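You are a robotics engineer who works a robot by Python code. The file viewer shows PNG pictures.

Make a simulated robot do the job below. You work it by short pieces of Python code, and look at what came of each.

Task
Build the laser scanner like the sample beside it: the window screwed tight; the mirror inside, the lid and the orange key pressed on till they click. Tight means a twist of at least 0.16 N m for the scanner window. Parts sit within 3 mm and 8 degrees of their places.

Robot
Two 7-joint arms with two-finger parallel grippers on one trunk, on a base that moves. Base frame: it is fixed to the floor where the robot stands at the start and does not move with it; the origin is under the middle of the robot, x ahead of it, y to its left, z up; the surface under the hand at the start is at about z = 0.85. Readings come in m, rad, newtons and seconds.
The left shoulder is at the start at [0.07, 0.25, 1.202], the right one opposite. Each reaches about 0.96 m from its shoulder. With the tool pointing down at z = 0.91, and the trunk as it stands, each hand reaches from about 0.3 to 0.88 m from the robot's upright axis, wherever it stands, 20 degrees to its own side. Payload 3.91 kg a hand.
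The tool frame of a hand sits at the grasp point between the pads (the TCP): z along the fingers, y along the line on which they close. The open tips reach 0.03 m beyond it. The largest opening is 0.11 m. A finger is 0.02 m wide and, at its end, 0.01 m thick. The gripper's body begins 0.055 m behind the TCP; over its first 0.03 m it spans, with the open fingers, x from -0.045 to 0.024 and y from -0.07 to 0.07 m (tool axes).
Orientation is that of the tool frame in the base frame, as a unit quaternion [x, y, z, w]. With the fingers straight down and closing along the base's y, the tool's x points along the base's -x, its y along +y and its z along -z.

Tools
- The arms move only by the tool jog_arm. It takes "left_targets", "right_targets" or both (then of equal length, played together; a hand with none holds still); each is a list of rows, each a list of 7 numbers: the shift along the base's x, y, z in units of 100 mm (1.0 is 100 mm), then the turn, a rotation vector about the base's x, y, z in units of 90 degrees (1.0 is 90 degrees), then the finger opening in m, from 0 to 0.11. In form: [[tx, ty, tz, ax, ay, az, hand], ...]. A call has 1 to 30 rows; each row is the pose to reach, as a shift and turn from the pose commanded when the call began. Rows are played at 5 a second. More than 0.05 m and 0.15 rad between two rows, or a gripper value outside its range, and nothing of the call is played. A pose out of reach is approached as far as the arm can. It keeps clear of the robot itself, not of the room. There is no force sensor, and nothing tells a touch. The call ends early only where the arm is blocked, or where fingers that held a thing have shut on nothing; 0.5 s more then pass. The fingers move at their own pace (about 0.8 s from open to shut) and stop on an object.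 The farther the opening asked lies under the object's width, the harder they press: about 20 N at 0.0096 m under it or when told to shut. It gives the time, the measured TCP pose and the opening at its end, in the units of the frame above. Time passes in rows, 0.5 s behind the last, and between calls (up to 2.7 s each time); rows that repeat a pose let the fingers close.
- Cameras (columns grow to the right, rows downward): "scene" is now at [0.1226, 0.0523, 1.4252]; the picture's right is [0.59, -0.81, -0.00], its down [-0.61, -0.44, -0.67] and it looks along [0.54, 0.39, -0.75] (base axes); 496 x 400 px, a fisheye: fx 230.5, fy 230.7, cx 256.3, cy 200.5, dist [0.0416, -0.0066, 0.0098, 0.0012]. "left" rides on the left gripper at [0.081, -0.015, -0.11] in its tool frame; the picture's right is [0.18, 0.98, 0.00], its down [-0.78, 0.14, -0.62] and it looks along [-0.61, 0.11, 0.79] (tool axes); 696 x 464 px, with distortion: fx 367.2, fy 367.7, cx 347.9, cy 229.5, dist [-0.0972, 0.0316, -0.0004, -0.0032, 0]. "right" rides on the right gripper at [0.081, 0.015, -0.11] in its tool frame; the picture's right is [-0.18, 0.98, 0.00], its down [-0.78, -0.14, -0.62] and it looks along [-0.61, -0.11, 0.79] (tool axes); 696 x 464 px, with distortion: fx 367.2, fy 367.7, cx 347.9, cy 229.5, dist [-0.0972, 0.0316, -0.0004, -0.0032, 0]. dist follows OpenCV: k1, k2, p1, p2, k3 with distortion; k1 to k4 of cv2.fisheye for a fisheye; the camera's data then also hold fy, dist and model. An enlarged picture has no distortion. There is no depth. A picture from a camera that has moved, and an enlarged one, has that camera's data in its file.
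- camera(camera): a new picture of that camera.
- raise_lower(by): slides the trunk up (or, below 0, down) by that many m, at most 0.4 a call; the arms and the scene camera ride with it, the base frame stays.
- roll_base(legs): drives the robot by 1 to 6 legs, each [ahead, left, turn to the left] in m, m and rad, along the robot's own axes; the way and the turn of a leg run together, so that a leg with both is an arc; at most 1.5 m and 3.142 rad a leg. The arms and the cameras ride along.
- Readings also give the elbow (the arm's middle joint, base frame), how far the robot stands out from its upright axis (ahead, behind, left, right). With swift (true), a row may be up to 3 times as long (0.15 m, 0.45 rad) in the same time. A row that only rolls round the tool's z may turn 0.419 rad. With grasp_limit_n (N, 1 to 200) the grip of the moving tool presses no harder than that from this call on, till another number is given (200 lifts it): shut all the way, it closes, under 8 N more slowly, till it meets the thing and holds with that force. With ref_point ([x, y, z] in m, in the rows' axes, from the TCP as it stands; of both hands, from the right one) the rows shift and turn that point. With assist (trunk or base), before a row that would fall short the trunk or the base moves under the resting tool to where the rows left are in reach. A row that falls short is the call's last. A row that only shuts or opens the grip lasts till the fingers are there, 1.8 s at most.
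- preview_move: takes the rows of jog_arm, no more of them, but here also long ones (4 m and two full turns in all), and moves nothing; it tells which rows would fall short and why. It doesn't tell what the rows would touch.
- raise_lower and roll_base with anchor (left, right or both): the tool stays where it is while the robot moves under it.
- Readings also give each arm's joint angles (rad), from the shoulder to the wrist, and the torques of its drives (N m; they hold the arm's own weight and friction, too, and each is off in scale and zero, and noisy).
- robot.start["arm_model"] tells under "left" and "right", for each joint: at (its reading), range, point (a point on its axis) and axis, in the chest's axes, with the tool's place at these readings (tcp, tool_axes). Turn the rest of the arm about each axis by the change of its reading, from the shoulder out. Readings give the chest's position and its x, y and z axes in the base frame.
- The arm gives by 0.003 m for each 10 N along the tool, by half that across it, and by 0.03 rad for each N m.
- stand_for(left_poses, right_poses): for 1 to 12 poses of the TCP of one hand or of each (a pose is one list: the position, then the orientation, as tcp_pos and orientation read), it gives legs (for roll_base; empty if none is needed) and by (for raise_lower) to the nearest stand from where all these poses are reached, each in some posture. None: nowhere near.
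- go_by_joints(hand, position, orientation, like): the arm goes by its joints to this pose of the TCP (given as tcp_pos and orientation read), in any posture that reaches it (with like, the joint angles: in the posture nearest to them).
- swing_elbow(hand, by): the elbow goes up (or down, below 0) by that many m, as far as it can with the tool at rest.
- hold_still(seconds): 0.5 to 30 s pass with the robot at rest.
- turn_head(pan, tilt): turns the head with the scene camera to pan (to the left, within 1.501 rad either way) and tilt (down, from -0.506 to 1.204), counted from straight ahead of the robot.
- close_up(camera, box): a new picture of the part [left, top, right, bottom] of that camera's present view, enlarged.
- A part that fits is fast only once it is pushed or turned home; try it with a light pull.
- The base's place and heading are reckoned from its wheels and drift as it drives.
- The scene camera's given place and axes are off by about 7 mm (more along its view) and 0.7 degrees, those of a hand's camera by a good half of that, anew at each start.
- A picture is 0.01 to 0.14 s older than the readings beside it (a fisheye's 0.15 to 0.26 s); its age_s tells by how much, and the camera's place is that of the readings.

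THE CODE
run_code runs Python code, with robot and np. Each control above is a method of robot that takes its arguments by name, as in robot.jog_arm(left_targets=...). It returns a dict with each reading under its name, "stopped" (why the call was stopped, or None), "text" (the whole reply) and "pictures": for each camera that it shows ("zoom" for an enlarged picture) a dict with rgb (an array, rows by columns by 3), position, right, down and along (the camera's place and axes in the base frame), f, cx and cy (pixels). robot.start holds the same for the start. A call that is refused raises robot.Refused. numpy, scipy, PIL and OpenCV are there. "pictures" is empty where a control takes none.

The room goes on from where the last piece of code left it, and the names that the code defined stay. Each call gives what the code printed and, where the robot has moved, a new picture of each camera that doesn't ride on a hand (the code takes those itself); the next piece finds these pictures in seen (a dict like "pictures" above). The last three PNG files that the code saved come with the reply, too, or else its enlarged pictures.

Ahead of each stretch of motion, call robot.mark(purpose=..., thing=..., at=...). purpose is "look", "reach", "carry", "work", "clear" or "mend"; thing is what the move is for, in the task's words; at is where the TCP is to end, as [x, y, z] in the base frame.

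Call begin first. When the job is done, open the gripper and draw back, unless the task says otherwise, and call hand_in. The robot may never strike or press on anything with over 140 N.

Request:
begin()

```text
The code runs in /workdir/runs/start0.
t: 0.0
left_tcp_pos: [0.3693, 0.5462, 1.1293]
left_orientation: [0.0, 1.0, -0.001, -0.001]
left_finger_gap: 0.1097
left_joint angles: [-0.66, 1.41, 1.105, 2.054, 1.663, -2.016, 0.377]
left_joint torques: [5.54, 17.0, 8.95, -0.66, 0.16, -0.09, -0.1]
left_elbow: [0.0491, 0.6478, 1.1619]
right_tcp_pos: [0.5288, 0.0756, 1.1277]
right_orientation: [-0.001, 1.0, -0.001, -0.001]
right_finger_gap: 0.1099
right_joint angles: [1.569, 0.112, -1.264, 1.583, -1.571, 1.876, -1.67]
right_joint torques: [24.99, 0.74, 9.25, -0.11, 0.1, -0.13, 0.03]
right_elbow: [0.4714, -0.2736, 1.2083]
trunk travel left (down, up): [-0.637, 0.303]
robot x, y, heading: [0.0022, 0.0002, -0.004]
stands out: [0.574, 0.29, 0.72, 0.342]
chest position: [0.0033, 0.0024, 1.2033]
chest axes: [[1.0, 0.0, -0.0031], [0.0, 1.0, -0.0021], [0.0031, 0.0021, 1.0]]
head pan, tilt: [0.627, 0.84]
at 0 s; pictures: scene
```

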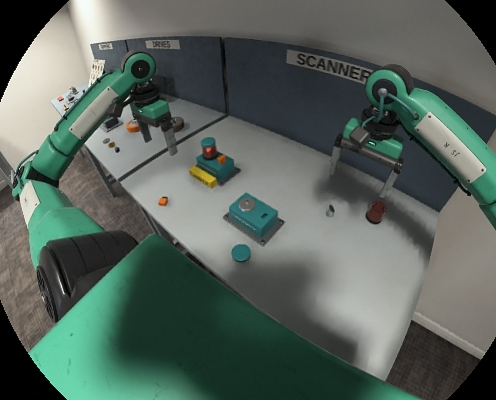

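```python
from PIL import Image
import cv2, json
print(robot.start.keys())
print({k:v for k,v in robot.start['pictures']['scene'].items() if k!='rgb'})
print(robot.start['arm_model'])
def save(p,name):
    Image.fromarray(p['rgb']).save(name)
Z={}
for n,b in dict(sample=[180,130,250,195],body=[215,185,295,270],right=[315,185,395,240]).items():
    r=robot.close_up(camera='scene',box=b)
    Z[n]=r['pictures']['zoom']; save(Z[n],n+'.png')
    print({k:v for k,v in Z[n].items() if k!='rgb'}, Z[n]['rgb'].shape)
```

```text
dict_keys(['stopped', 'text', 't', 'left_tcp_pos', 'left_orientation', 'left_finger_gap', 'left_joint angles', 'left_joint torques', 'left_elbow', 'right_tcp_pos', 'right_orientation', 'right_finger_gap', 'right_joint angles', 'right_joint torques', 'right_elbow', 'trunk travel left (down, up)', 'robot x, y, heading', 'stands out', 'chest position', 'chest axes', 'head pan, tilt', 'pictures', 'arm_model'])
{'position': array([0.1226, 0.0523, 1.4252]), 'right': array([ 5.858e-01, -8.105e-01, -1.000e-04]), 'down': array([-0.6051, -0.4373, -0.6653]), 'along': array([ 0.5391,  0.3897, -0.7466]), 'f': 230.5, 'cx': 256.3, 'cy': 200.5, 'fy': 230.7, 'dist': array([ 0.0416, -0.0066,  0.0098,  0.0012]), 'model': 'fisheye', 'age_s': 0.199}
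{'left': {'at': [-0.65939, 1.4104, 1.10514, 2.05425, 1.66295, -2.0162, 0.37647], 'range': [[-1.15192, 2.96706], [-0.40143, 2.56563], [-2.56563, 2.56563], [0.03491, 2.51327], [-2.86234, 2.86234], [-2.00713, 2.00713], [-3.00197, 3.00197]], 'point': [[0.0663, 0.1718, 0.0009], [0.0663, 0.2474, 0.0011], [0.0546, 0.3659, -0.0139], [0.0452, 0.6452, -0.0402], [0.1508, 0.6246, 0.013], [0.3614, 0.5407, 0.1222], [0.3617, 0.5408, 0.0672]], 'axis': [[0.0, -1.0, -0.0021], [0.7922, 0.0013, -0.6102], [0.0974, -0.9874, 0.1244], [0.4374, -0.0698, -0.8966], [-0.8368, 0.3335, -0.4342], [-0.3681, -0.9298, -0.0047], [-0.0052, -0.0029, 1.0]], 'slides': [False, False, False, False, False, False, False], 'tcp': [0.3624, 0.5412, -0.0678], 'tool_axes': [[-1.0, 0.0005, -0.0052], [0.0005, 1.0, 0.003], [0.0052, 0.0029, -1.0]]}, 'right': {'at': [1.5687, 0.11205, -1.26309, 1.58354, -1.57115, 1.87693, -1.6708], 'range': [[-1.15192, 2.96706], [-0.40143, 2.56563], [-2.56563, 2.56563], [0.03491, 2.51327], [-2.86234, 2.86234], [-2.00713, 2.00713], [-3.00197, 3.00197]], 'point': [[0.0663, -0.177, 0.0002], [0.0663, -0.2526, 0.0], [0.1855, -0.266, 0.0001], [0.4659, -0.2784, 0.0064], [0.4969, -0.1682, 0.0426], [0.5204, 0.0703, 0.1193], [0.5207, 0.0705, 0.0643]], 'axis': [[0.0, -1.0, -0.0021], [0.001, 0.0021, -1.0], [0.9937, -0.1119, 0.0007], [-0.0348, -0.303, 0.9523], [0.0936, 0.9477, 0.305], [-0.995, 0.0999, -0.0049], [0.0052, 0.0032, -1.0]], 'slides': [False, False, False, False, False, False, False], 'tcp': [0.5214, 0.0709, -0.0707], 'tool_axes': [[-1.0, 0.0001, -0.0052], [0.0, 1.0, 0.0032], [0.0052, 0.0032, -1.0]]}}
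{'position': array([0.1226, 0.0523, 1.4252]), 'right': array([ 5.858e-01, -8.105e-01, -1.000e-04]), 'down': array([-0.6051, -0.4373, -0.6653]), 'along': array([ 0.5391,  0.3897, -0.7466]), 'f': 1526.7, 'cx': 537.5, 'cy': 513.8, 'age_s': 0.199} (496, 496, 3)
{'position': array([0.1226, 0.0523, 1.4252]), 'right': array([ 5.858e-01, -8.105e-01, -1.000e-04]), 'down': array([-0.6051, -0.4373, -0.6653]), 'along': array([ 0.5391,  0.3897, -0.7466]), 'f': 1303.1, 'cx': 255.9, 'cy': 88.5, 'age_s': 0.199} (496, 496, 3)
{'position': array([0.1226, 0.0523, 1.4252]), 'right': array([ 5.858e-01, -8.105e-01, -1.000e-04]), 'down': array([-0.6051, -0.4373, -0.6653]), 'along': array([ 0.5391,  0.3897, -0.7466]), 'f': 1178.6, 'cx': -306.7, 'cy': 178.3, 'age_s': 0.199} (496, 496, 3)
at 0 s; pictures: sample.png, body.png, right.png
```

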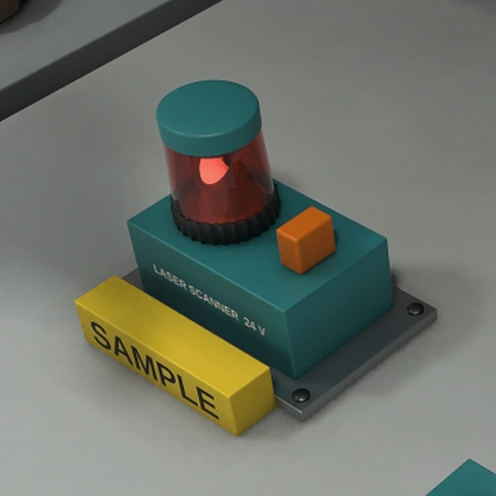

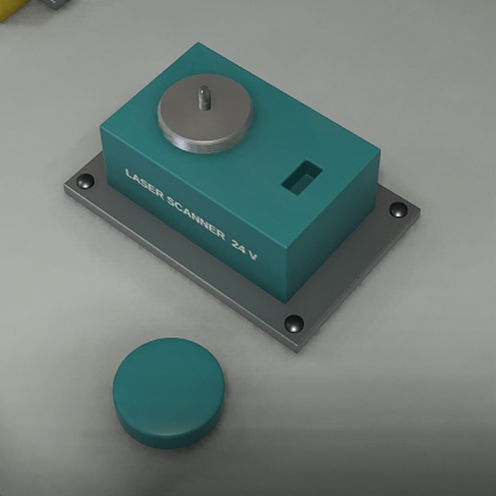

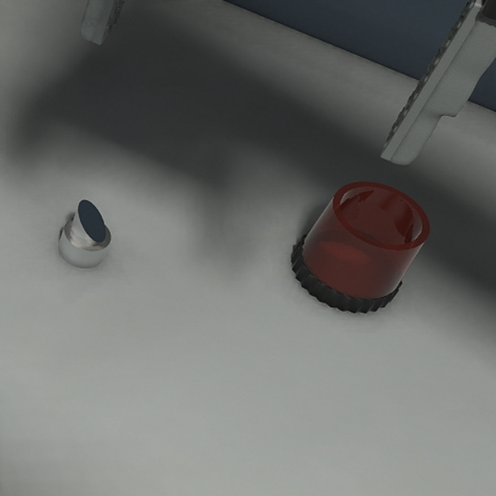

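```python
P={}
for c in ['left','right']:
    r=robot.camera(camera=c); P[c+'0']=r['pictures'][c]; save(P[c+'0'],c+'0.png')
    print({k:v for k,v in P[c+'0'].items() if k!='rgb'})
r=robot.close_up(camera='scene',box=[143,181,183,221]); Z['key']=r['pictures']['zoom']; save(Z['key'],'key.png')
print({k:v for k,v in Z['key'].items() if k!='rgb'})
```

```text
{'position': array([0.2874, 0.5329, 1.2398]), 'right': array([-0.1778,  0.9841, -0.0018]), 'down': array([0.7756, 0.1413, 0.6151]), 'along': array([ 0.6056,  0.108 , -0.7884]), 'f': 367.2, 'cx': 347.9, 'cy': 229.5, 'fy': 367.7, 'dist': array([-0.0972,  0.0316, -0.0004, -0.0032,  0.    ]), 'model': 'radial', 'age_s': 0.105}
{'position': array([0.4474, 0.089 , 1.2378]), 'right': array([ 0.1765,  0.9843, -0.0011]), 'down': array([ 0.7766, -0.1386,  0.6147]), 'along': array([ 0.6049, -0.1093, -0.7888]), 'f': 367.2, 'cx': 347.9, 'cy': 229.5, 'fy': 367.7, 'dist': array([-0.0972,  0.0316, -0.0004, -0.0032,  0.    ]), 'model': 'radial', 'age_s': 0.089}
{'position': array([0.1226, 0.0523, 1.4252]), 'right': array([ 5.858e-01, -8.105e-01, -1.000e-04]), 'down': array([-0.6051, -0.4373, -0.6653]), 'along': array([ 0.5391,  0.3897, -0.7466]), 'f': 1850.3, 'cx': 1041.9, 'cy': 243.3, 'age_s': 0.199}
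at 0 s; pictures: left0.png, right0.png, key.png
```

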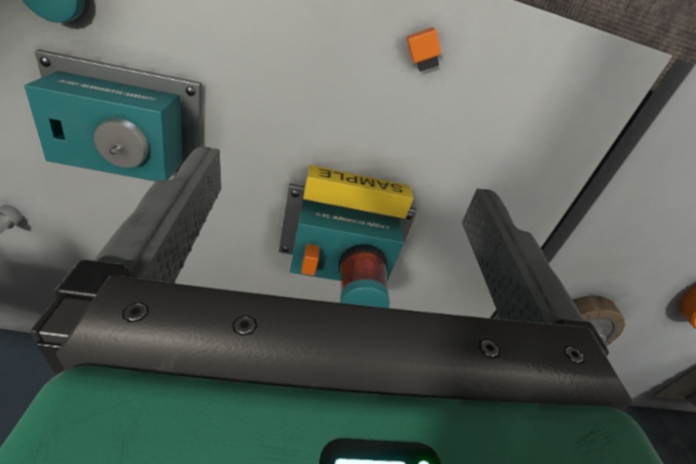

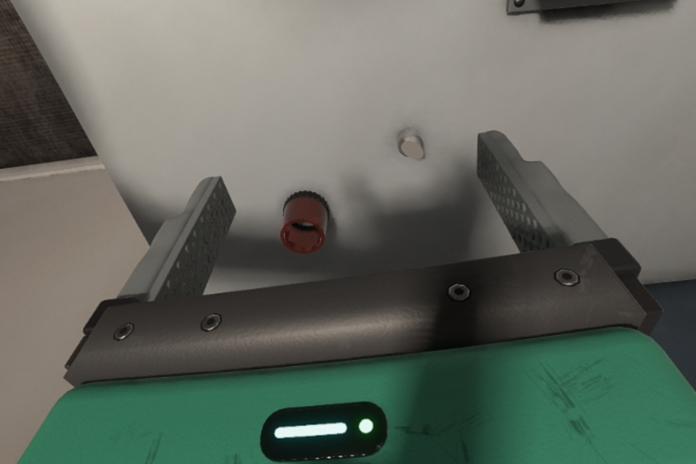

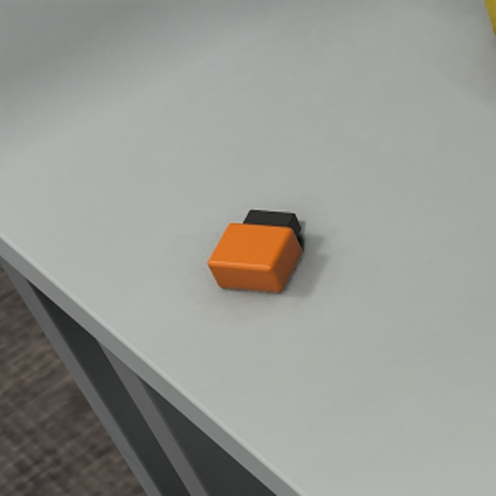

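```python
def cu(cam,b,n):
    r=robot.close_up(camera=cam,box=b); Z[n]=r['pictures']['zoom']; save(Z[n],n+'.png')
    print(n,{k:v for k,v in Z[n].items() if k in('f','cx','cy')},Z[n]['rgb'].shape)
cu('left',[370,10,480,90],'Lkey')
cu('left',[260,150,430,320],'Lsample')
cu('left',[15,35,215,195],'Lbody')
```

```text
Lkey {'f': 1915.8, 'cx': -73.5, 'cy': 1196.7} (460, 696, 3)
Lsample {'f': 983.3, 'cx': 355.2, 'cy': 214.6} (460, 696, 3)
Lbody {'f': 976.7, 'cx': 998.0, 'cy': 552.1} (460, 696, 3)
at 0 s; pictures: Lkey.png, Lsample.png, Lbody.png
```

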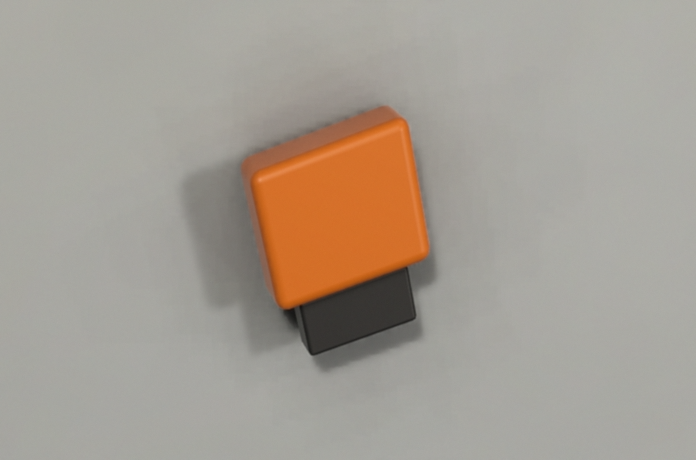

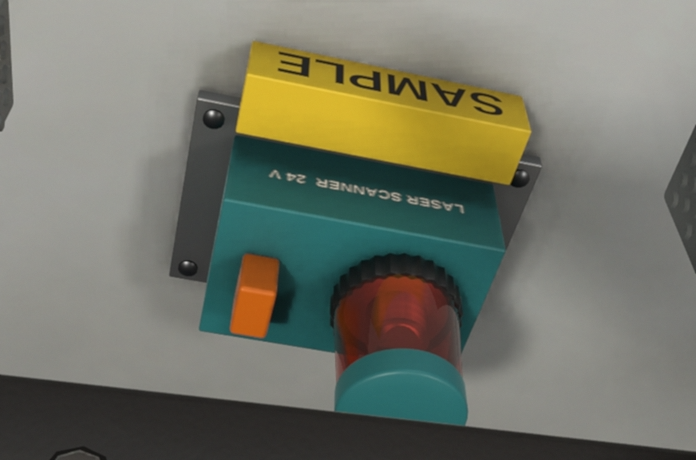

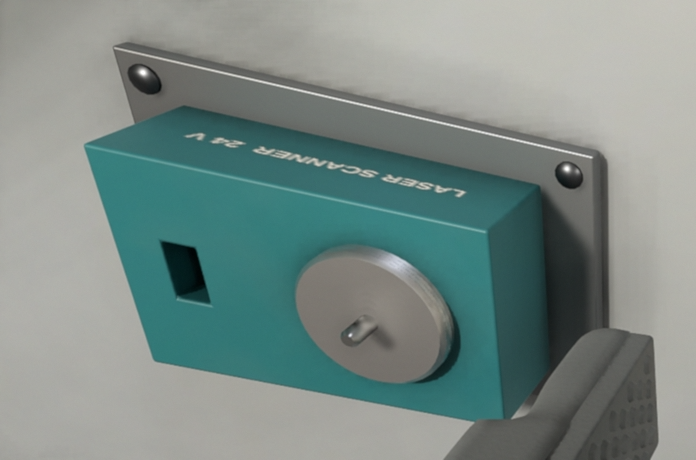

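```python
cu('right',[365,110,455,175],'Rmirror')
cu('right',[250,180,360,260],'Rwindow')
cu('scene',[192,133,226,167],'Ssamplehead')
```

```text
Rmirror {'f': 2513.7, 'cx': -85.9, 'cy': 833.3} (460, 696, 3)
Rwindow {'f': 2098.5, 'cx': 594.6, 'cy': 284.3} (460, 696, 3)
Ssamplehead {'f': 1850.3, 'cx': 642.1, 'cy': 667.9} (496, 496, 3)
at 0 s; pictures: Rmirror.png, Rwindow.png, Ssamplehead.png
```

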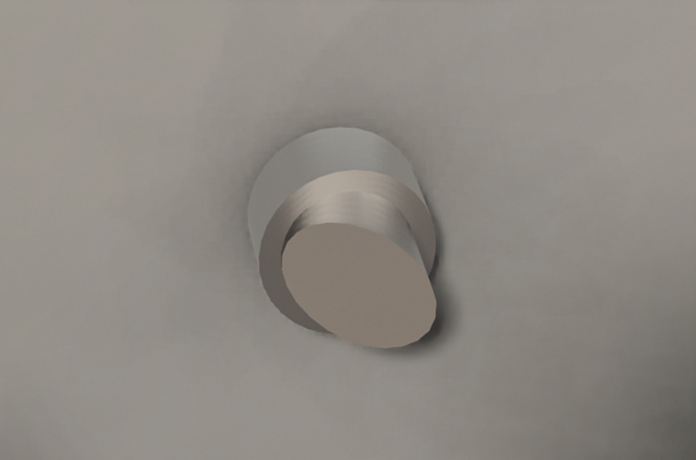

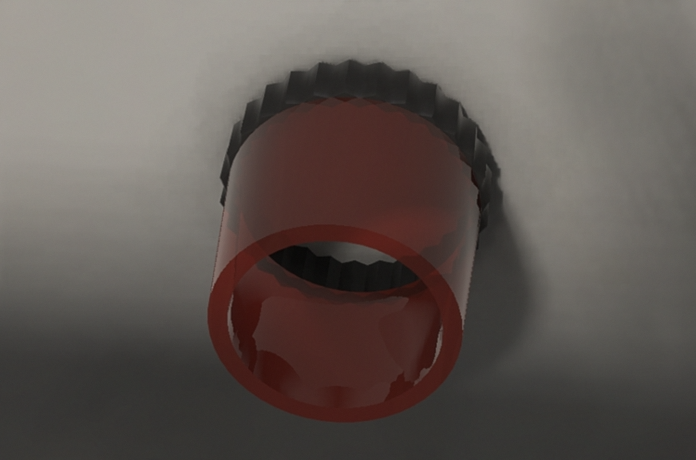

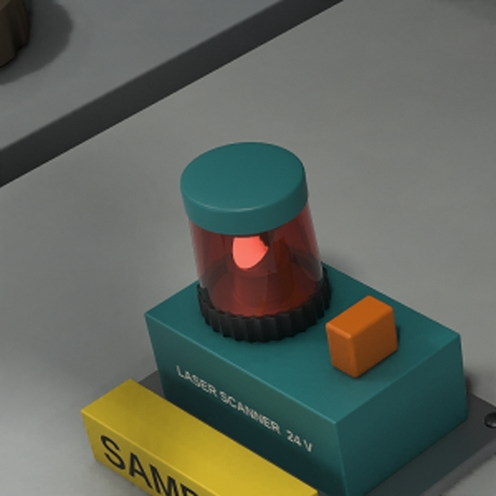

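```python
cu('left',[85,115,160,175],'Lboss')
cu('left',[325,235,405,310],'Lsamplehead')
cu('scene',[230,188,266,224],'Sboss')
```

```text
Lboss {'f': 2636.2, 'cx': 2022.3, 'cy': 859.2} (460, 696, 3)
Lsamplehead {'f': 2234.7, 'cx': 242.3, 'cy': -33.8} (460, 696, 3)
Sboss {'f': 1850.3, 'cx': 314.8, 'cy': 203.7} (496, 496, 3)
at 0 s; pictures: Lboss.png, Lsamplehead.png, Sboss.png
```

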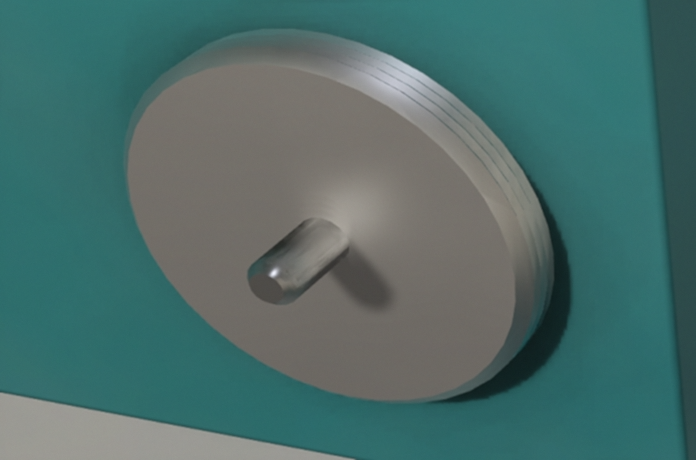

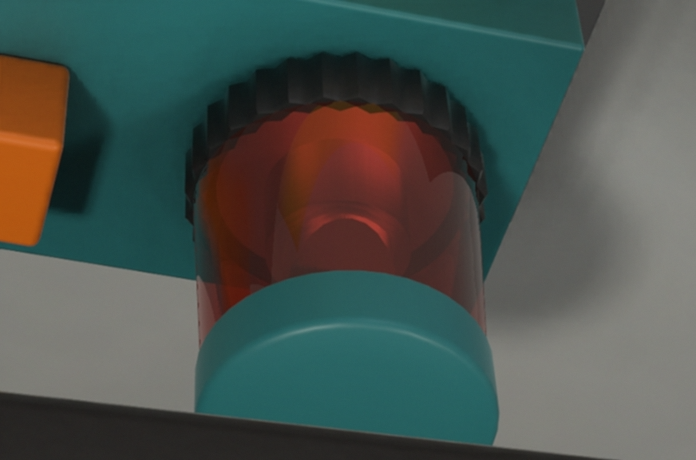

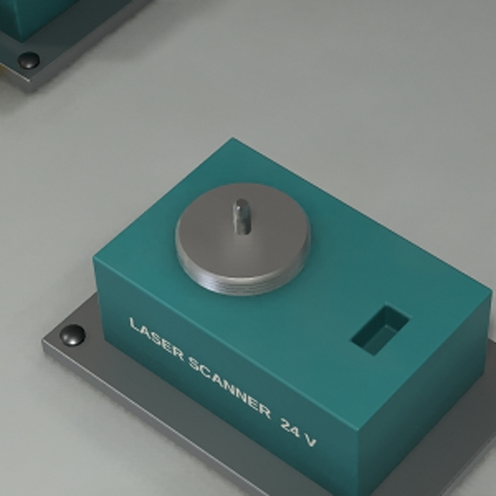

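```python
np.set_printoptions(precision=4,suppress=True,linewidth=160)
from scipy.spatial.transform import Rotation as Rot
from scipy.optimize import least_squares
def camR(p):
    M=np.stack([p['right'],p['down'],p['along']],1)
    u,s,vt=np.linalg.svd(M); return u@vt
def ray(p,uv):
    uv=np.array(uv,float)
    K=np.array([[p['f'],0,p['cx']],[0,p.get('fy',p['f']),p['cy']],[0,0,1]])
    if p.get('model')=='fisheye':
        n=cv2.fisheye.undistortPoints(uv.reshape(1,1,2),K,np.array(p['dist'])).ravel()
    elif p.get('model')=='radial':
        n=cv2.undistortPoints(uv.reshape(1,1,2),K,np.array(p['dist'])).ravel()
    else: n=(uv-[p['cx'],p['cy']])/p['f']
    d=camR(p)@np.array([n[0],n[1],1]); return np.array(p['position']),d/np.linalg.norm(d)
def proj(p,X):
    X=np.atleast_2d(X); c=(X-p['position'])@camR(p)
    K=np.array([[p['f'],0,p['cx']],[0,p.get('fy',p['f']),p['cy']],[0,0,1]])
    if p.get('model')=='fisheye':
        return cv2.fisheye.projectPoints(c.reshape(-1,1,3),np.zeros(3),np.zeros(3),K,np.array(p['dist']))[0].reshape(-1,2)
    if p.get('model')=='radial':
        return cv2.projectPoints(c,np.zeros(3),np.zeros(3),K,np.array(p['dist']))[0].reshape(-1,2)
    return c[:,:2]/c[:,2:]*p['f']+[p['cx'],p['cy']]
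def onz(p,uv,z):
    o,d=ray(p,uv); return o+d*(z-o[2])/d[2]
def tri(*obs):
    A=np.zeros((3,3));b=np.zeros(3);rs=[ray(p,uv) for p,uv in obs]
    for o,d in rs:
        M=np.eye(3)-np.outer(d,d);A+=M;b+=M@o
    X=np.linalg.solve(A,b)
    return X,[round(float(np.linalg.norm(np.cross(X-o,d))),4) for o,d in rs]
S,L=Z['body'],Z['Lbody']
pairs=dict(top_nearleft=((99,126),(488,231)),top_nearright=((286,247),(85,146)),top_farright=((381,150),(155,361)),top_farleft=((197,42),(503,420)),
 pin=((204.5,88),(349,339)),boltNL=((85,180),(569,175)),boltNR=((294,323),(144,79)),plateNL=((64,183),(594,156)),plateNR=((298,346),(113,48)),
 slot1=((281,186),(196,247)),slot2=((297,196),(160,240)),slot3=((322,169),(177,299)),slot4=((306,159),(212,306)))
for k,(a,b) in pairs.items(): print(k,*tri((S,a),(L,b)))
print('key',*tri((Z['key'],(229,224)),(Z['Lkey'],(429,257))),*tri((Z['key'],(293,228)),(Z['Lkey'],(282,309))))
print('key',*tri((Z['key'],(208,264)),(Z['Lkey'],(405,119))),*tri((Z['key'],(273,270)),(Z['Lkey'],(254,176))))
print('win top',*tri((Z['right'],(381,215)),(Z['Rwindow'],(335,323))))
print('mirror face',*tri((Z['right'],(91.5,221)),(Z['Rmirror'],(359,285))))
print('sample top',*tri((Z['sample'],(126,221)),(Z['Lsample'],(504,251))),*tri((Z['sample'],(285,307)),(Z['Lsample'],(223,199))),*tri((Z['sample'],(387,237)),(Z['Lsample'],(200,330))))
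print('plate FR', *tri((S,(421,208)),(P['right0'],(507,14))))
```

```text
top_nearleft [0.4361 0.3786 0.8998] [0.0034, 0.0034]
top_nearright [0.4289 0.2532 0.9028] [0.0034, 0.0034]
top_farright [0.5086 0.2488 0.9022] [0.004, 0.004]
top_farleft [0.5141 0.3741 0.9004] [0.003, 0.003]
pin [0.4735 0.3365 0.9239] [0.0034, 0.0034]
boltNL [0.4302 0.3898 0.8502] [0.003, 0.003]
boltNR [0.4214 0.242  0.8535] [0.0031, 0.0031]
plateNL [0.4224 0.3991 0.8481] [0.0026, 0.0026]
plateNR [0.4127 0.2333 0.8516] [0.0033, 0.0033]
slot1 [0.4593 0.2774 0.9013] [0.0037, 0.0037]
slot2 [0.4582 0.2667 0.9025] [0.0038, 0.0038]
slot3 [0.4797 0.2661 0.9032] [0.0041, 0.0041]
slot4 [0.481  0.2769 0.9021] [0.0041, 0.0041]
key [0.3504 0.6409 0.8447] [0.0017, 0.0017] [0.3641 0.6158 0.8461] [0.0015, 0.0015]
key [0.3298 0.6284 0.8458] [0.001, 0.001] [0.3436 0.6041 0.8456] [0.001, 0.001]
win top [ 0.702  -0.0116  0.9081] [0.0016, 0.0016]
mirror face [0.6282 0.1245 0.8803] [0.0014, 0.0014]
sample top [0.5564 0.6506 0.893 ] [0.0048, 0.0048] [0.5473 0.5217 0.8986] [0.0032, 0.0032] [0.6272 0.5181 0.8976] [0.0046, 0.0046]
plate FR [0.5147 0.2267 0.858 ] [0.0009, 0.0009]
at 0 s; pictures: none, as the robot has not moved
```

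```python
st=robot.start
def pose(r,h): return np.array(r[h+'_tcp_pos']),Rot.from_quat(r[h+'_orientation']).as_matrix()
print(st['right_orientation'],st['right_tcp_pos'],st['right_joint angles'])
def finger_pts(r,h):
    t,R=pose(r,h);g=r[h+'_finger_gap']/2
    pts=[[x,s*(g+dy),0.03] for s in(-1,1) for dy in (0,0.01) for x in(-0.01,0.01)]
    return np.array(pts)@R.T+t
def overlay(p,pts,name,col=(0,255,0),polys=()):
    im=np.ascontiguousarray(p['rgb'].copy())
    if pts is not None and len(pts):
        for u,v in proj(p,pts):
            if abs(u)<5000 and abs(v)<5000: cv2.circle(im,(int(round(u*16)),int(round(v*16))),32,col,1,cv2.LINE_AA,4)
    for pl in polys:
        q=proj(p,pl); cv2.polylines(im,[np.round(q*16).astype(np.int32)],True,col,1,cv2.LINE_AA,4)
    if name: Image.fromarray(im).save(name)
    return im
cu('right',[165,160,275,235],'RfA');cu('right',[450,115,560,190],'RfB')
cu('left',[150,130,260,205],'LfA');cu('left',[435,175,545,250],'LfB')
a=np.hstack([overlay(Z[n],finger_pts(st,'right'),None) for n in('RfA','RfB')])
b=np.hstack([overlay(Z[n],finger_pts(st,'left'),None) for n in('LfA','LfB')])
Image.fromarray(np.vstack([a,b])).save('f.png')
cu('scene',[320,135,400,210],'SfR');cu('scene',[130,110,190,165],'SfL')
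Image.fromarray(np.hstack([overlay(Z['SfL'],finger_pts(st,'left'),None),overlay(Z['SfR'],finger_pts(st,'right'),None)])).save('g.png')
Image.fromarray(np.vstack([a,b])).save('f.png')
```

```text
[-0.001, 1.0, -0.001, -0.001] [0.5288, 0.0756, 1.1277] [1.569, 0.112, -1.264, 1.583, -1.571, 1.876, -1.67]
RfA {'f': 2203.5, 'cx': 1127.5, 'cy': 426.0} (460, 696, 3)
RfB {'f': 2124.3, 'cx': -593.3, 'cy': 690.3} (460, 696, 3)
LfA {'f': 2170.6, 'cx': 1209.7, 'cy': 604.7} (460, 696, 3)
LfB {'f': 2183.1, 'cx': -519.6, 'cy': 333.9} (460, 696, 3)
SfR {'f': 1121.4, 'cx': -317.0, 'cy': 406.8} (496, 496, 3)
SfL {'f': 1473.2, 'cx': 933.3, 'cy': 698.8} (496, 496, 3)
at 0 s; pictures: SfL.png, g.png, f.png
```

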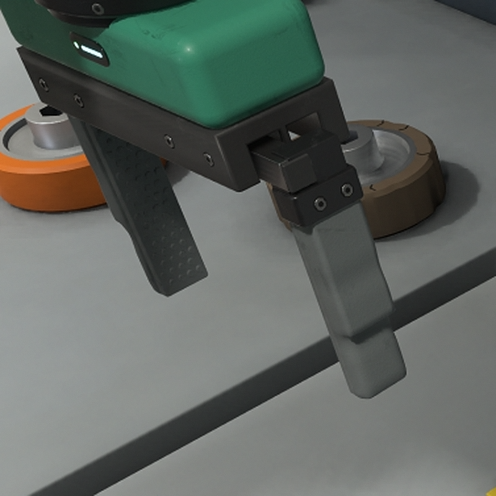

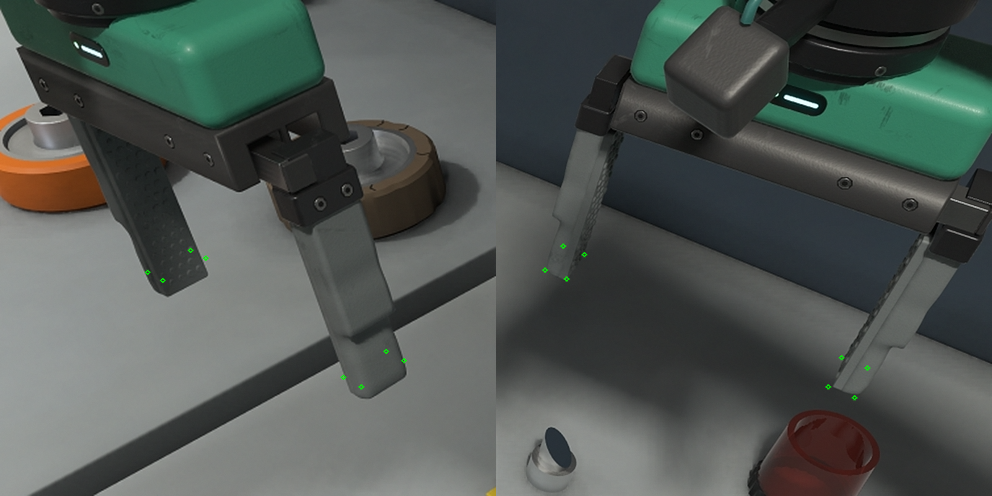

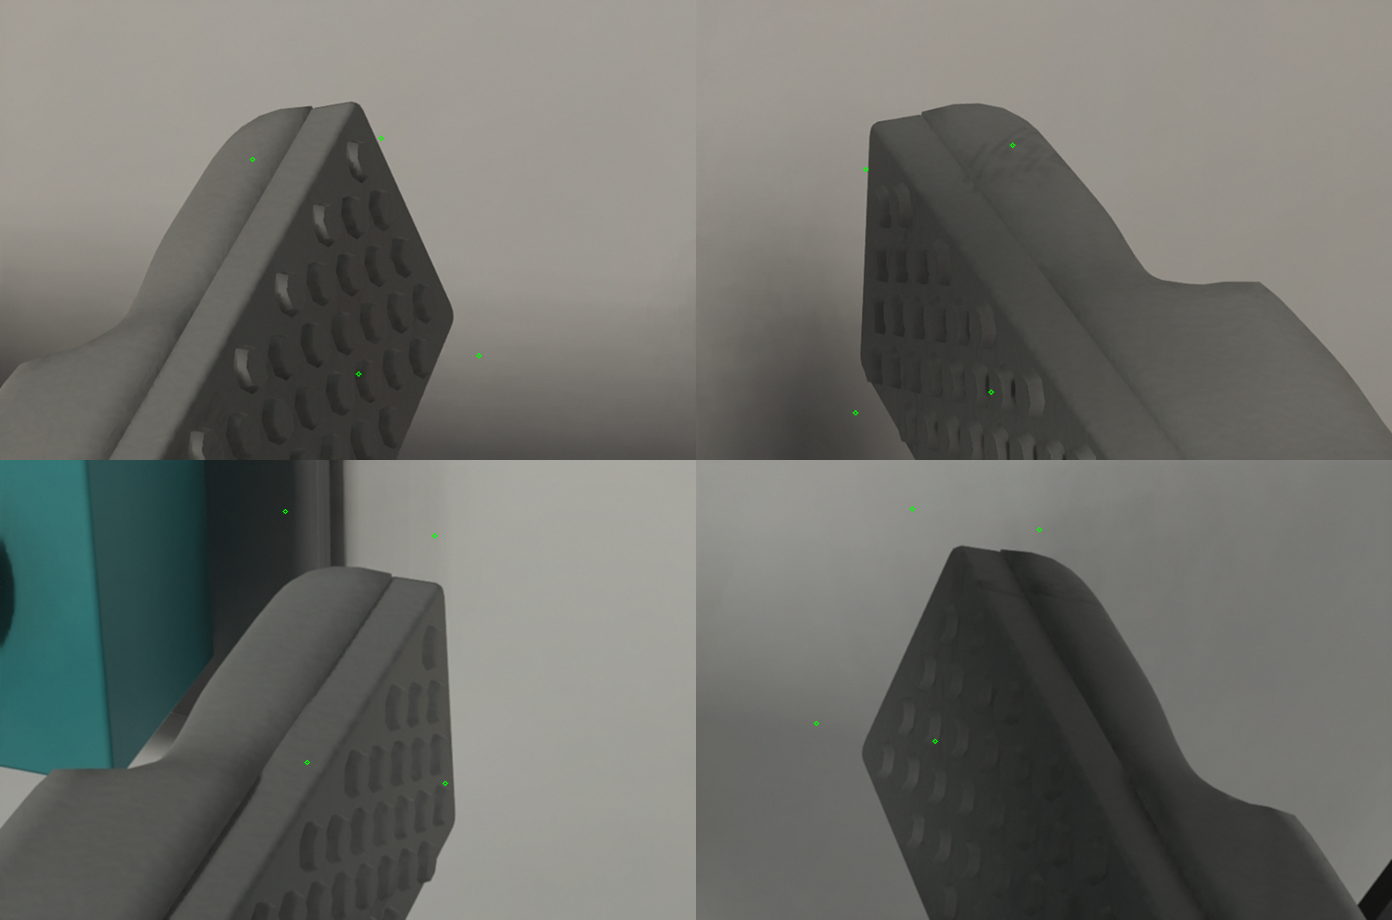

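```python
cu('right',[100,280,240,370],'RsA');cu('right',[440,240,590,330],'RsB')
cu('left',[115,275,265,365],'LsA');cu('left',[460,305,600,395],'LsB')
cu('left',[0,0,110,75],'Llid');cu('left',[0,185,90,245],'Lmirror');cu('right',[490,0,600,70],'Rplate');cu('scene',[222,235,260,273],'Slid');cu('scene',[312,192,350,230],'Smirror');cu('scene',[357,193,395,231],'Swindow')
def grid(ims,name,nc=2):
    h=max(i.shape[0] for i in ims);w=max(i.shape[1] for i in ims)
    nr=(len(ims)+nc-1)//nc;G=np.zeros((h*nr,w*nc,3),np.uint8)
    for k,i in enumerate(ims): G[k//nc*h:k//nc*h+i.shape[0],k%nc*w:k%nc*w+i.shape[1]]=i
    Image.fromarray(G).save(name)
grid([Z[n]['rgb'] for n in('RsA','RsB','LsA','LsB')],'a.png')
grid([Z[n]['rgb'] for n in('Llid','Lmirror','Rplate')],'b.png')
grid([Z[n]['rgb'] for n in('Slid','Smirror','Swindow')],'c.png',3)
```

```text
RsA {'f': 1698.6, 'cx': 1198.4, 'cy': -228.2} (460, 696, 3)
RsB {'f': 1572.7, 'cx': -398.1, 'cy': -19.3} (460, 696, 3)
LsA {'f': 1605.3, 'cx': 1059.7, 'cy': -179.0} (460, 696, 3)
LsB {'f': 1644.0, 'cx': -510.4, 'cy': -336.0} (460, 696, 3)
Llid {'f': 2009.3, 'cx': 2043.4, 'cy': 1343.5} (460, 696, 3)
Lmirror {'f': 2522.4, 'cx': 2533.3, 'cy': 334.6} (460, 696, 3)
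Rplate {'f': 2046.7, 'cx': -821.9, 'cy': 1375.2} (460, 696, 3)
Slid {'f': 1850.3, 'cx': 375.3, 'cy': -193.1} (496, 496, 3)
Smirror {'f': 1850.3, 'cx': -377.1, 'cy': 158.5} (496, 496, 3)
Swindow {'f': 1850.3, 'cx': -808.2, 'cy': 143.7} (496, 496, 3)
at 0 s; pictures: a.png, b.png, c.png
```

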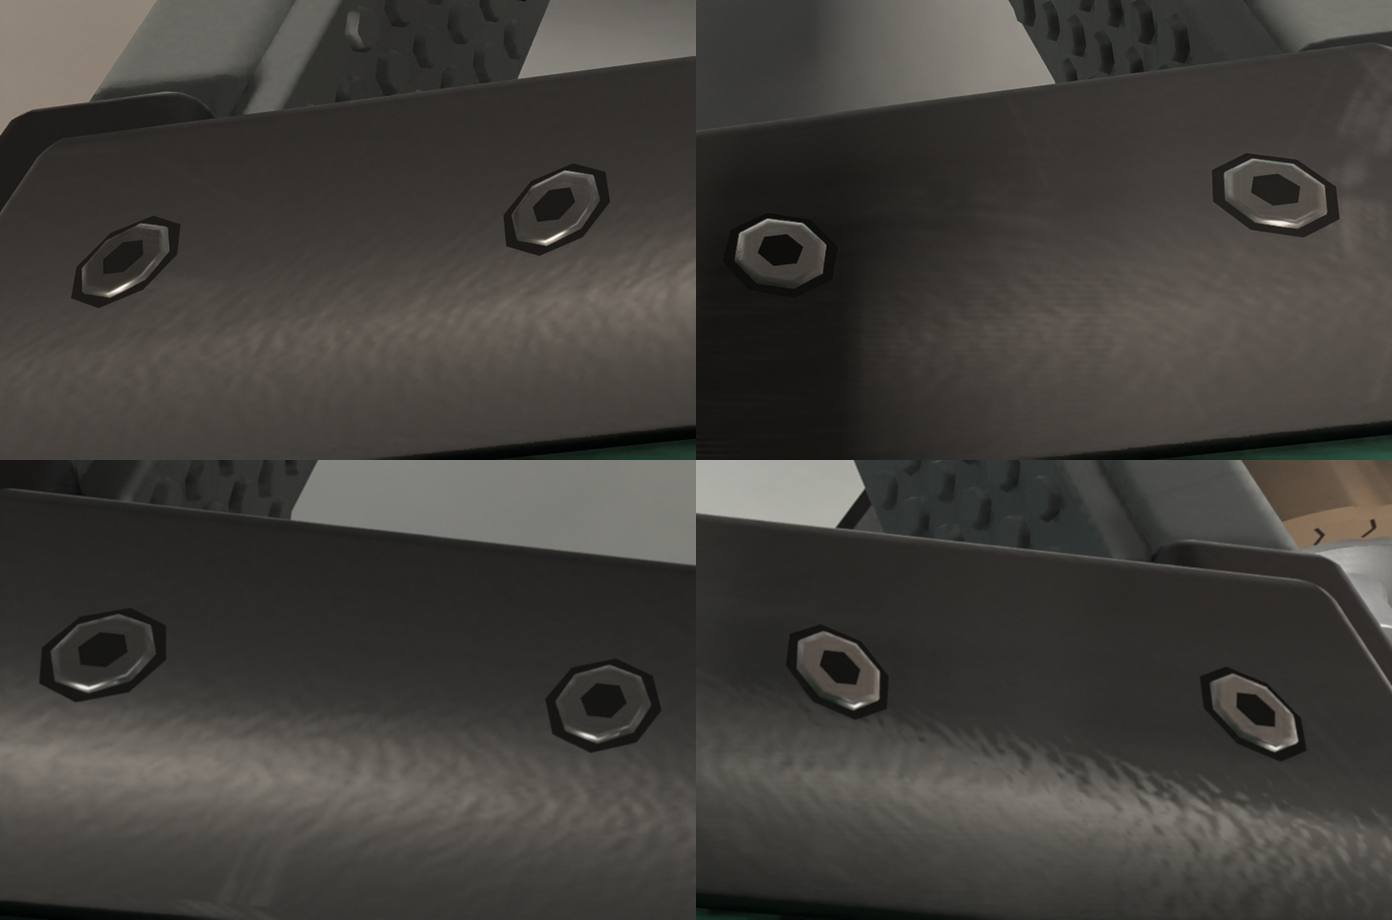

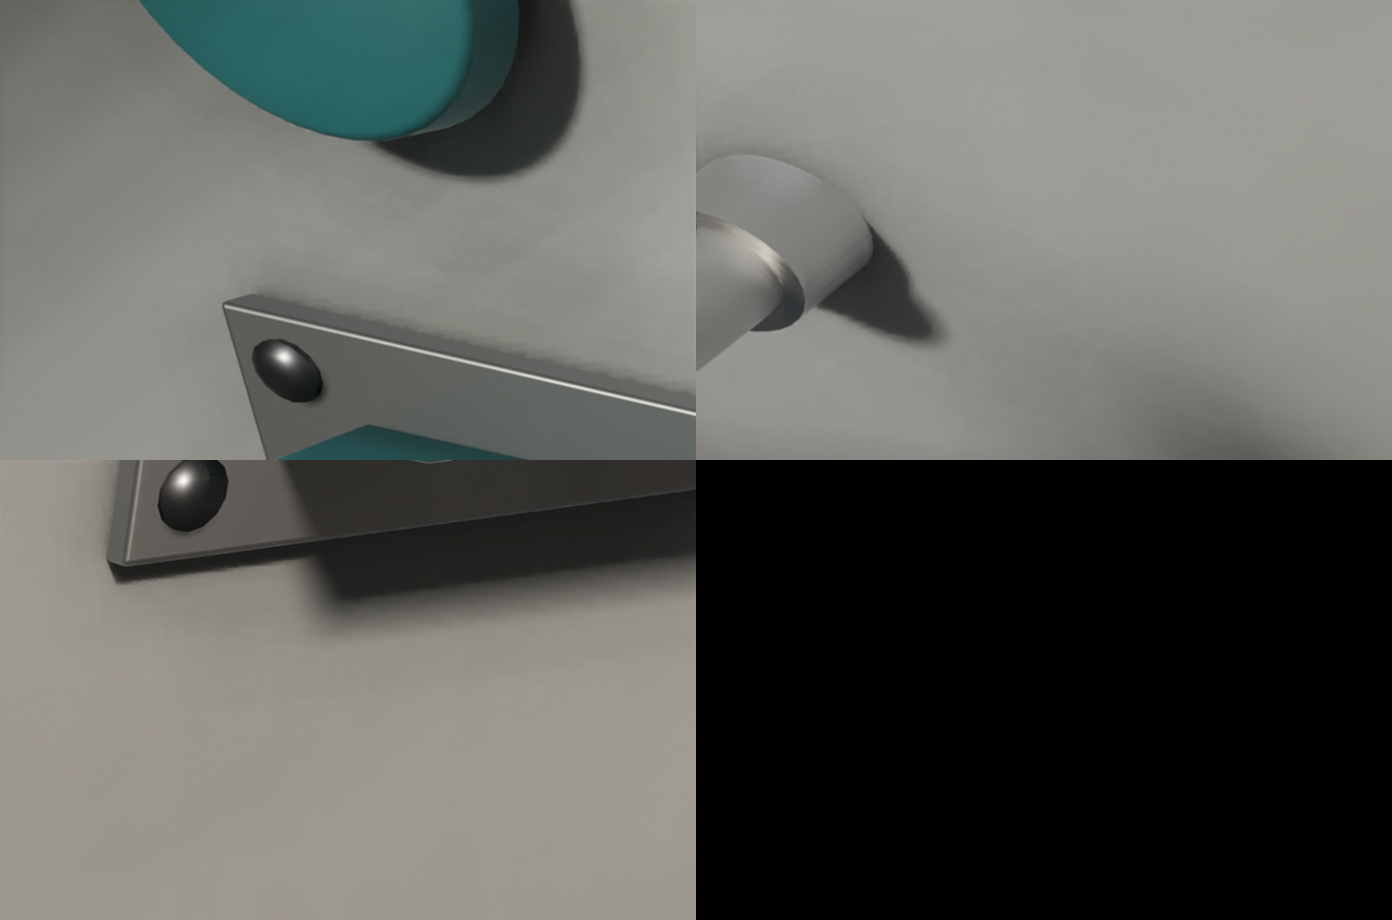

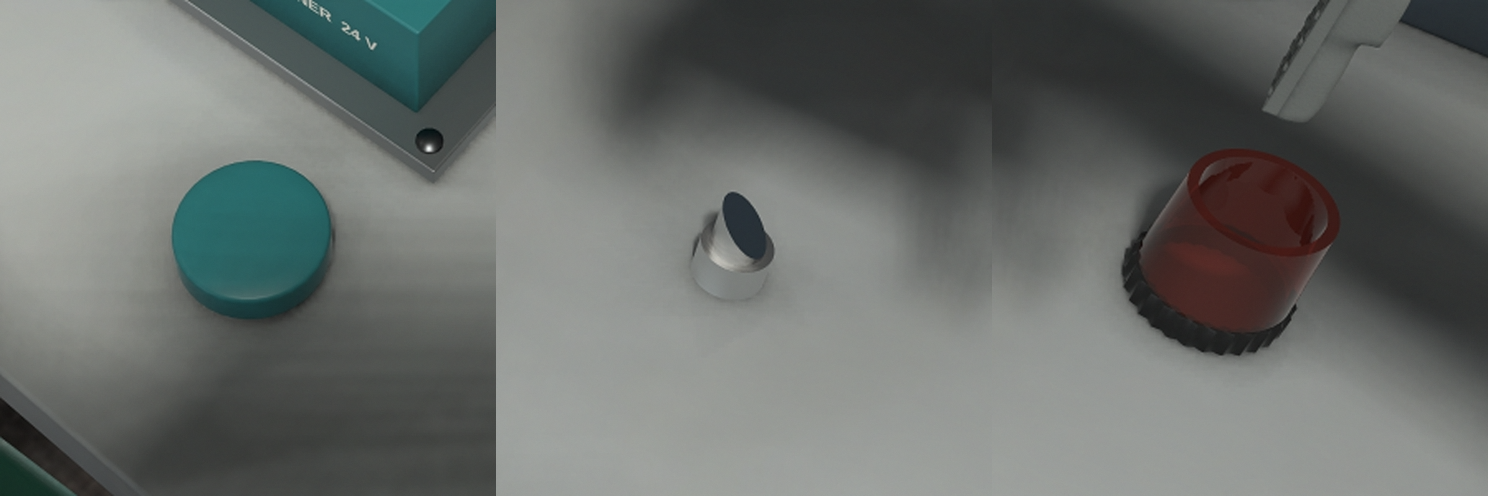

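```python
def camof(n):
    return Z[n].get('cam') or ('left' if n[0]=='L' else 'right' if n[0]=='R' else 'scene')
PR={}  # name: (init, sigma)
def par(n,v,s): PR[n]=(np.atleast_1d(np.array(v,float)),np.broadcast_to(np.array(s,float),np.atleast_1d(v).shape).copy())
par('scene',[0]*6,[.004,.004,.007,.009,.009,.009])
par('left',[0]*6,[.0025,.0025,.004,.005,.005,.005]);par('right',[0]*6,[.0025,.0025,.004,.005,.005,.005])
par('tip',[0.0098,0.0,0.03],[.0006,.0004,.0004]);par('screw',[0.018,0.03,0.055,-0.063],.02)
par('body',[.472,.314,-.05],1);par('samp',[.59,.585,-.05],1);par('bdim',[.04,.0625],1);par('ztop',.903,1);par('zplate',.855,.006);par('pdim',[.05,.083],1)
par('pin',[0,.022,.022],[.0003,1,1]);par('slot',[0,-.042,.011,.0055],[.0003,1,1,1])
def corr(p,cam,V):
    d=V[cam];R=camR(p);q=dict(p);q['position']=p['position']+R@d[:3];R2=R@Rot.from_rotvec(d[3:]).as_matrix()
    if p.get('stn') in V:
        e=V[p['stn']];q['position']=q['position']+e[:3];R2=Rot.from_rotvec(e[3:]).as_matrix()@R2
    q['right'],q['down'],q['along']=R2.T;return q
OB=[]
def ob(n,f,uv,s=1.5): OB.append((n,f,np.array(uv,float),s))
def inb(V,b,x,y,z):
    c,s=np.cos(V[b][2]),np.sin(V[b][2]);return np.array([V[b][0]+c*x-s*y,V[b][1]+s*x+c*y,z])
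top=lambda sx,sy,b='body':(lambda V:inb(V,b,sx*V['bdim'][0],sy*V['bdim'][1],V['ztop'][0]))
bot=lambda sx,sy,b='body':(lambda V:inb(V,b,sx*V['bdim'][0],sy*V['bdim'][1],V['zplate'][0]))
plate=lambda sx,sy,b='body':(lambda V:inb(V,b,sx*V['pdim'][0],sy*V['pdim'][1],V['zplate'][0]))
pin=lambda V:inb(V,'body',V['pin'][0],V['pin'][1],V['ztop'][0]+V['pin'][2])
slot=lambda sx,sy:(lambda V:inb(V,'body',V['slot'][0]+sx*V['slot'][2],V['slot'][1]+sy*V['slot'][3],V['ztop'][0]))
def free(n,v):
    if n not in PR: par(n,v,1)
    return lambda V:V[n]
def tip(r,h,sx,sy):
    t,R=pose(r,h);g=r[h+'_finger_gap']/2
    return lambda V:t+R@np.array([sx*V['tip'][0],sy*(g+V['tip'][1]),V['tip'][2]])
def screw(r,h,k):
    t,R=pose(r,h)
    return lambda V:t+R@np.array([V['screw'][0],np.sign(k)*V['screw'][abs(k)],V['screw'][3]])
F=dict(top_nearleft=top(-1,1),top_nearright=top(-1,-1),top_farright=top(1,-1),top_farleft=top(1,1),pin=pin,plateNL=plate(-1,1),plateNR=plate(-1,-1),slot1=slot(-1,1),slot2=slot(-1,-1),slot3=slot(1,-1),slot4=slot(1,1),boltNL=free('bNL',[.43,.39,.856]),boltNR=free('bNR',[.42,.24,.856]))
for k,(a,b) in pairs.items(): ob('body',F[k],a,1.);ob('Lbody',F[k],b,1.)
ob('body',plate(1,-1),(421,208));ob('Rplate',plate(1,-1),(126,104));ob('Llid',plate(-1,-1),(223,304));ob('Slid',plate(-1,-1),(435,173))
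ob('body',free('bFR',[.5,.24,.856]),(398,210),1);ob('Rplate',free('bFR',0),(193,34))
ob('body',bot(-1,-1),(285,303));ob('Lbody',bot(-1,-1),(185,106));ob('Lbody',bot(-1,1),(540,185));ob('Rplate',top(1,-1),(430,3),2)
ob('Sboss',pin,(241,202));ob('Lboss',pin,(268,290))
for f,a,b in[(top(-1,1,'samp'),(126,221),(504,251)),(top(-1,-1,'samp'),(285,307),(223,199)),(top(1,-1,'samp'),(387,237),(200,330)),(plate(-1,-1,'samp'),(303,413),(198,97)),(plate(1,-1,'samp'),(438,308),(170,276))]:
    ob('sample',f,a);ob('Lsample',f,b)
ob('right',free('wtop',[.7,-.01,.91]),(381.5,215.5),1);ob('Rwindow',free('wtop',0),(335.5,322));ob('Swindow',free('wtop',0),(272,202.5))
ob('Smirror',free('mface',[.63,.12,.88]),(248,225.5));ob('Rmirror',free('mface',0),(359,285))
ob('key',free('k1',[.36,.64,.86]),(250,210));ob('Lkey',free('k1',0),(416,319));ob('key',free('k2',[.37,.62,.86]),(296,213));ob('Lkey',free('k2',0),(312,355))
for n,h,sy,a,b in[('RfA','right',-1,(358,100),(455,317)),('RfB','right',1,(174,122),(164,364)),('LfA','left',-1,(443,123),(456,364)),('LfB','left',1,(259,84),(164,295))]:
    ob(n,tip(st,h,1,sy),a,3);ob(n,tip(st,h,-1,sy),b,3)
for n,h,k,uv in[('RsA','right',-2,(123,260)),('RsA','right',-1,(554,206)),('RsB','right',1,(84,250)),('RsB','right',2,(580,189)),('LsA','left',-2,(102,189.5)),('LsA','left',-1,(603,241)),('LsB','left',1,(144,208)),('LsB','left',2,(560,250)),
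  ('SfR','right',2,(144.5,116)),('SfR','right',1,(201,135)),('SfR','right',-1,(349,183)),('SfR','right',-2,(414,204.5)),('SfL','left',2,(43.5,84)),('SfL','left',1,(79,101)),('SfL','left',-1,(168,141)),('SfL','left',-2,(209,159))]:
    ob(n,screw(st,h,k),uv,1.5 if n[0]=='S' else 4)
ob('SfL',tip(st,'left',1,1),(167,297),2);ob('SfL',tip(st,'left',-1,1),(208,275),2);ob('Swindow',tip(st,'right',1,-1),(270,110),2.5)
V={}
def solve(show=True):
    global V
    ks=list(PR);sz=np.cumsum([0]+[len(PR[k][0]) for k in ks])
    x0=np.concatenate([V.get(k,PR[k][0]) for k in ks]);m=np.concatenate([PR[k][0] for k in ks]);sg=np.concatenate([PR[k][1] for k in ks])
    un=lambda x:{k:x[sz[i]:sz[i+1]] for i,k in enumerate(ks)}
    def res(x):
        W=un(x);cs={};out=[]
        for n,f,uv,s in OB:
            if n not in cs:
                q=corr(Z[n],camof(n),W);cs[n]=(q['position'],np.stack([q['right'],q['down'],q['along']],1),q['f'],np.array([q['cx'],q['cy']]))
            o,R,ff,c=cs[n];X=(f(W)-o)@R;out.append((X[:2]/X[2]*ff+c-uv)/s)
        return np.concatenate(out+[(x-m)/sg])
    o=least_squares(res,x0,x_scale=0.001,loss='soft_l1',f_scale=2);V=un(o.x);sd=un(np.sqrt(np.diag(np.linalg.inv(o.jac.T@o.jac))))
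    r=o.fun[:2*len(OB)].reshape(-1,2);print('rms',r.std())
    for (n,f,uv,s),e in zip(OB,r):
        if np.abs(e).max()>2: print('  big',n,uv,e*s)
    if show:
        for k in ks: print(k,V[k],'+-',sd[k])
solve()
C=lambda n:corr(Z[n],camof(n),V)
print(pin(V))
```

```text
rms 0.6833359524233402
  big Lbody [503. 420.] [1.3124 5.6734]
  big sample [285. 307.] [-0.1816  3.6094]
scene [ 0.0001  0.0019 -0.0006  0.0087 -0.0028  0.0082] +- [0.0009 0.001  0.0007 0.0018 0.0014 0.0008]
left [-0.002  -0.0028  0.0018  0.0018 -0.0008  0.0093] +- [0.0002 0.0004 0.0007 0.0018 0.0013 0.0009]
right [ 0.0009  0.0031  0.0015  0.0007 -0.0011  0.0013] +- [0.0002 0.0004 0.0007 0.0019 0.0014 0.0013]
tip [0.0097 0.0006 0.03  ] +- [0.0001 0.0002 0.0004]
screw [ 0.023   0.0253  0.0461 -0.0634] +- [0.0004 0.0001 0.0002 0.0006]
body [ 0.4682  0.3157 -0.0574] +- [0.0005 0.0003 0.0017]
samp [ 0.5844  0.5796 -0.0565] +- [0.0008 0.0005 0.0043]
bdim [0.0392 0.0621] +- [0.0002 0.0001]
ztop [0.9055] +- [0.0009]
zplate [0.8553] +- [0.001]
pdim [0.0545 0.0819] +- [0.0002 0.0002]
pin [0.0001 0.0227 0.023 ] +- [0.0002 0.0002 0.0004]
slot [-0.     -0.0416  0.0109  0.0056] +- [0.0002 0.0002 0.0002 0.0001]
bNL [0.4264 0.3916 0.8573] +- [0.0007 0.0004 0.0012]
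bNR [0.4178 0.2454 0.8571] +- [0.0007 0.0005 0.0011]
bFR [0.5098 0.24   0.8559] +- [0.0007 0.0006 0.0016]
wtop [ 0.707  -0.0114  0.9043] +- [0.0022 0.0007 0.0025]
mface [0.6341 0.1265 0.8757] +- [0.0014 0.0005 0.0024]
k1 [0.3585 0.6357 0.86  ] +- [0.0006 0.0007 0.0017]
k2 [0.368  0.6187 0.8598] +- [0.0007 0.0007 0.0016]
[0.4697 0.3383 0.9285]
at 0 s; pictures: none, as the robot has not moved
```

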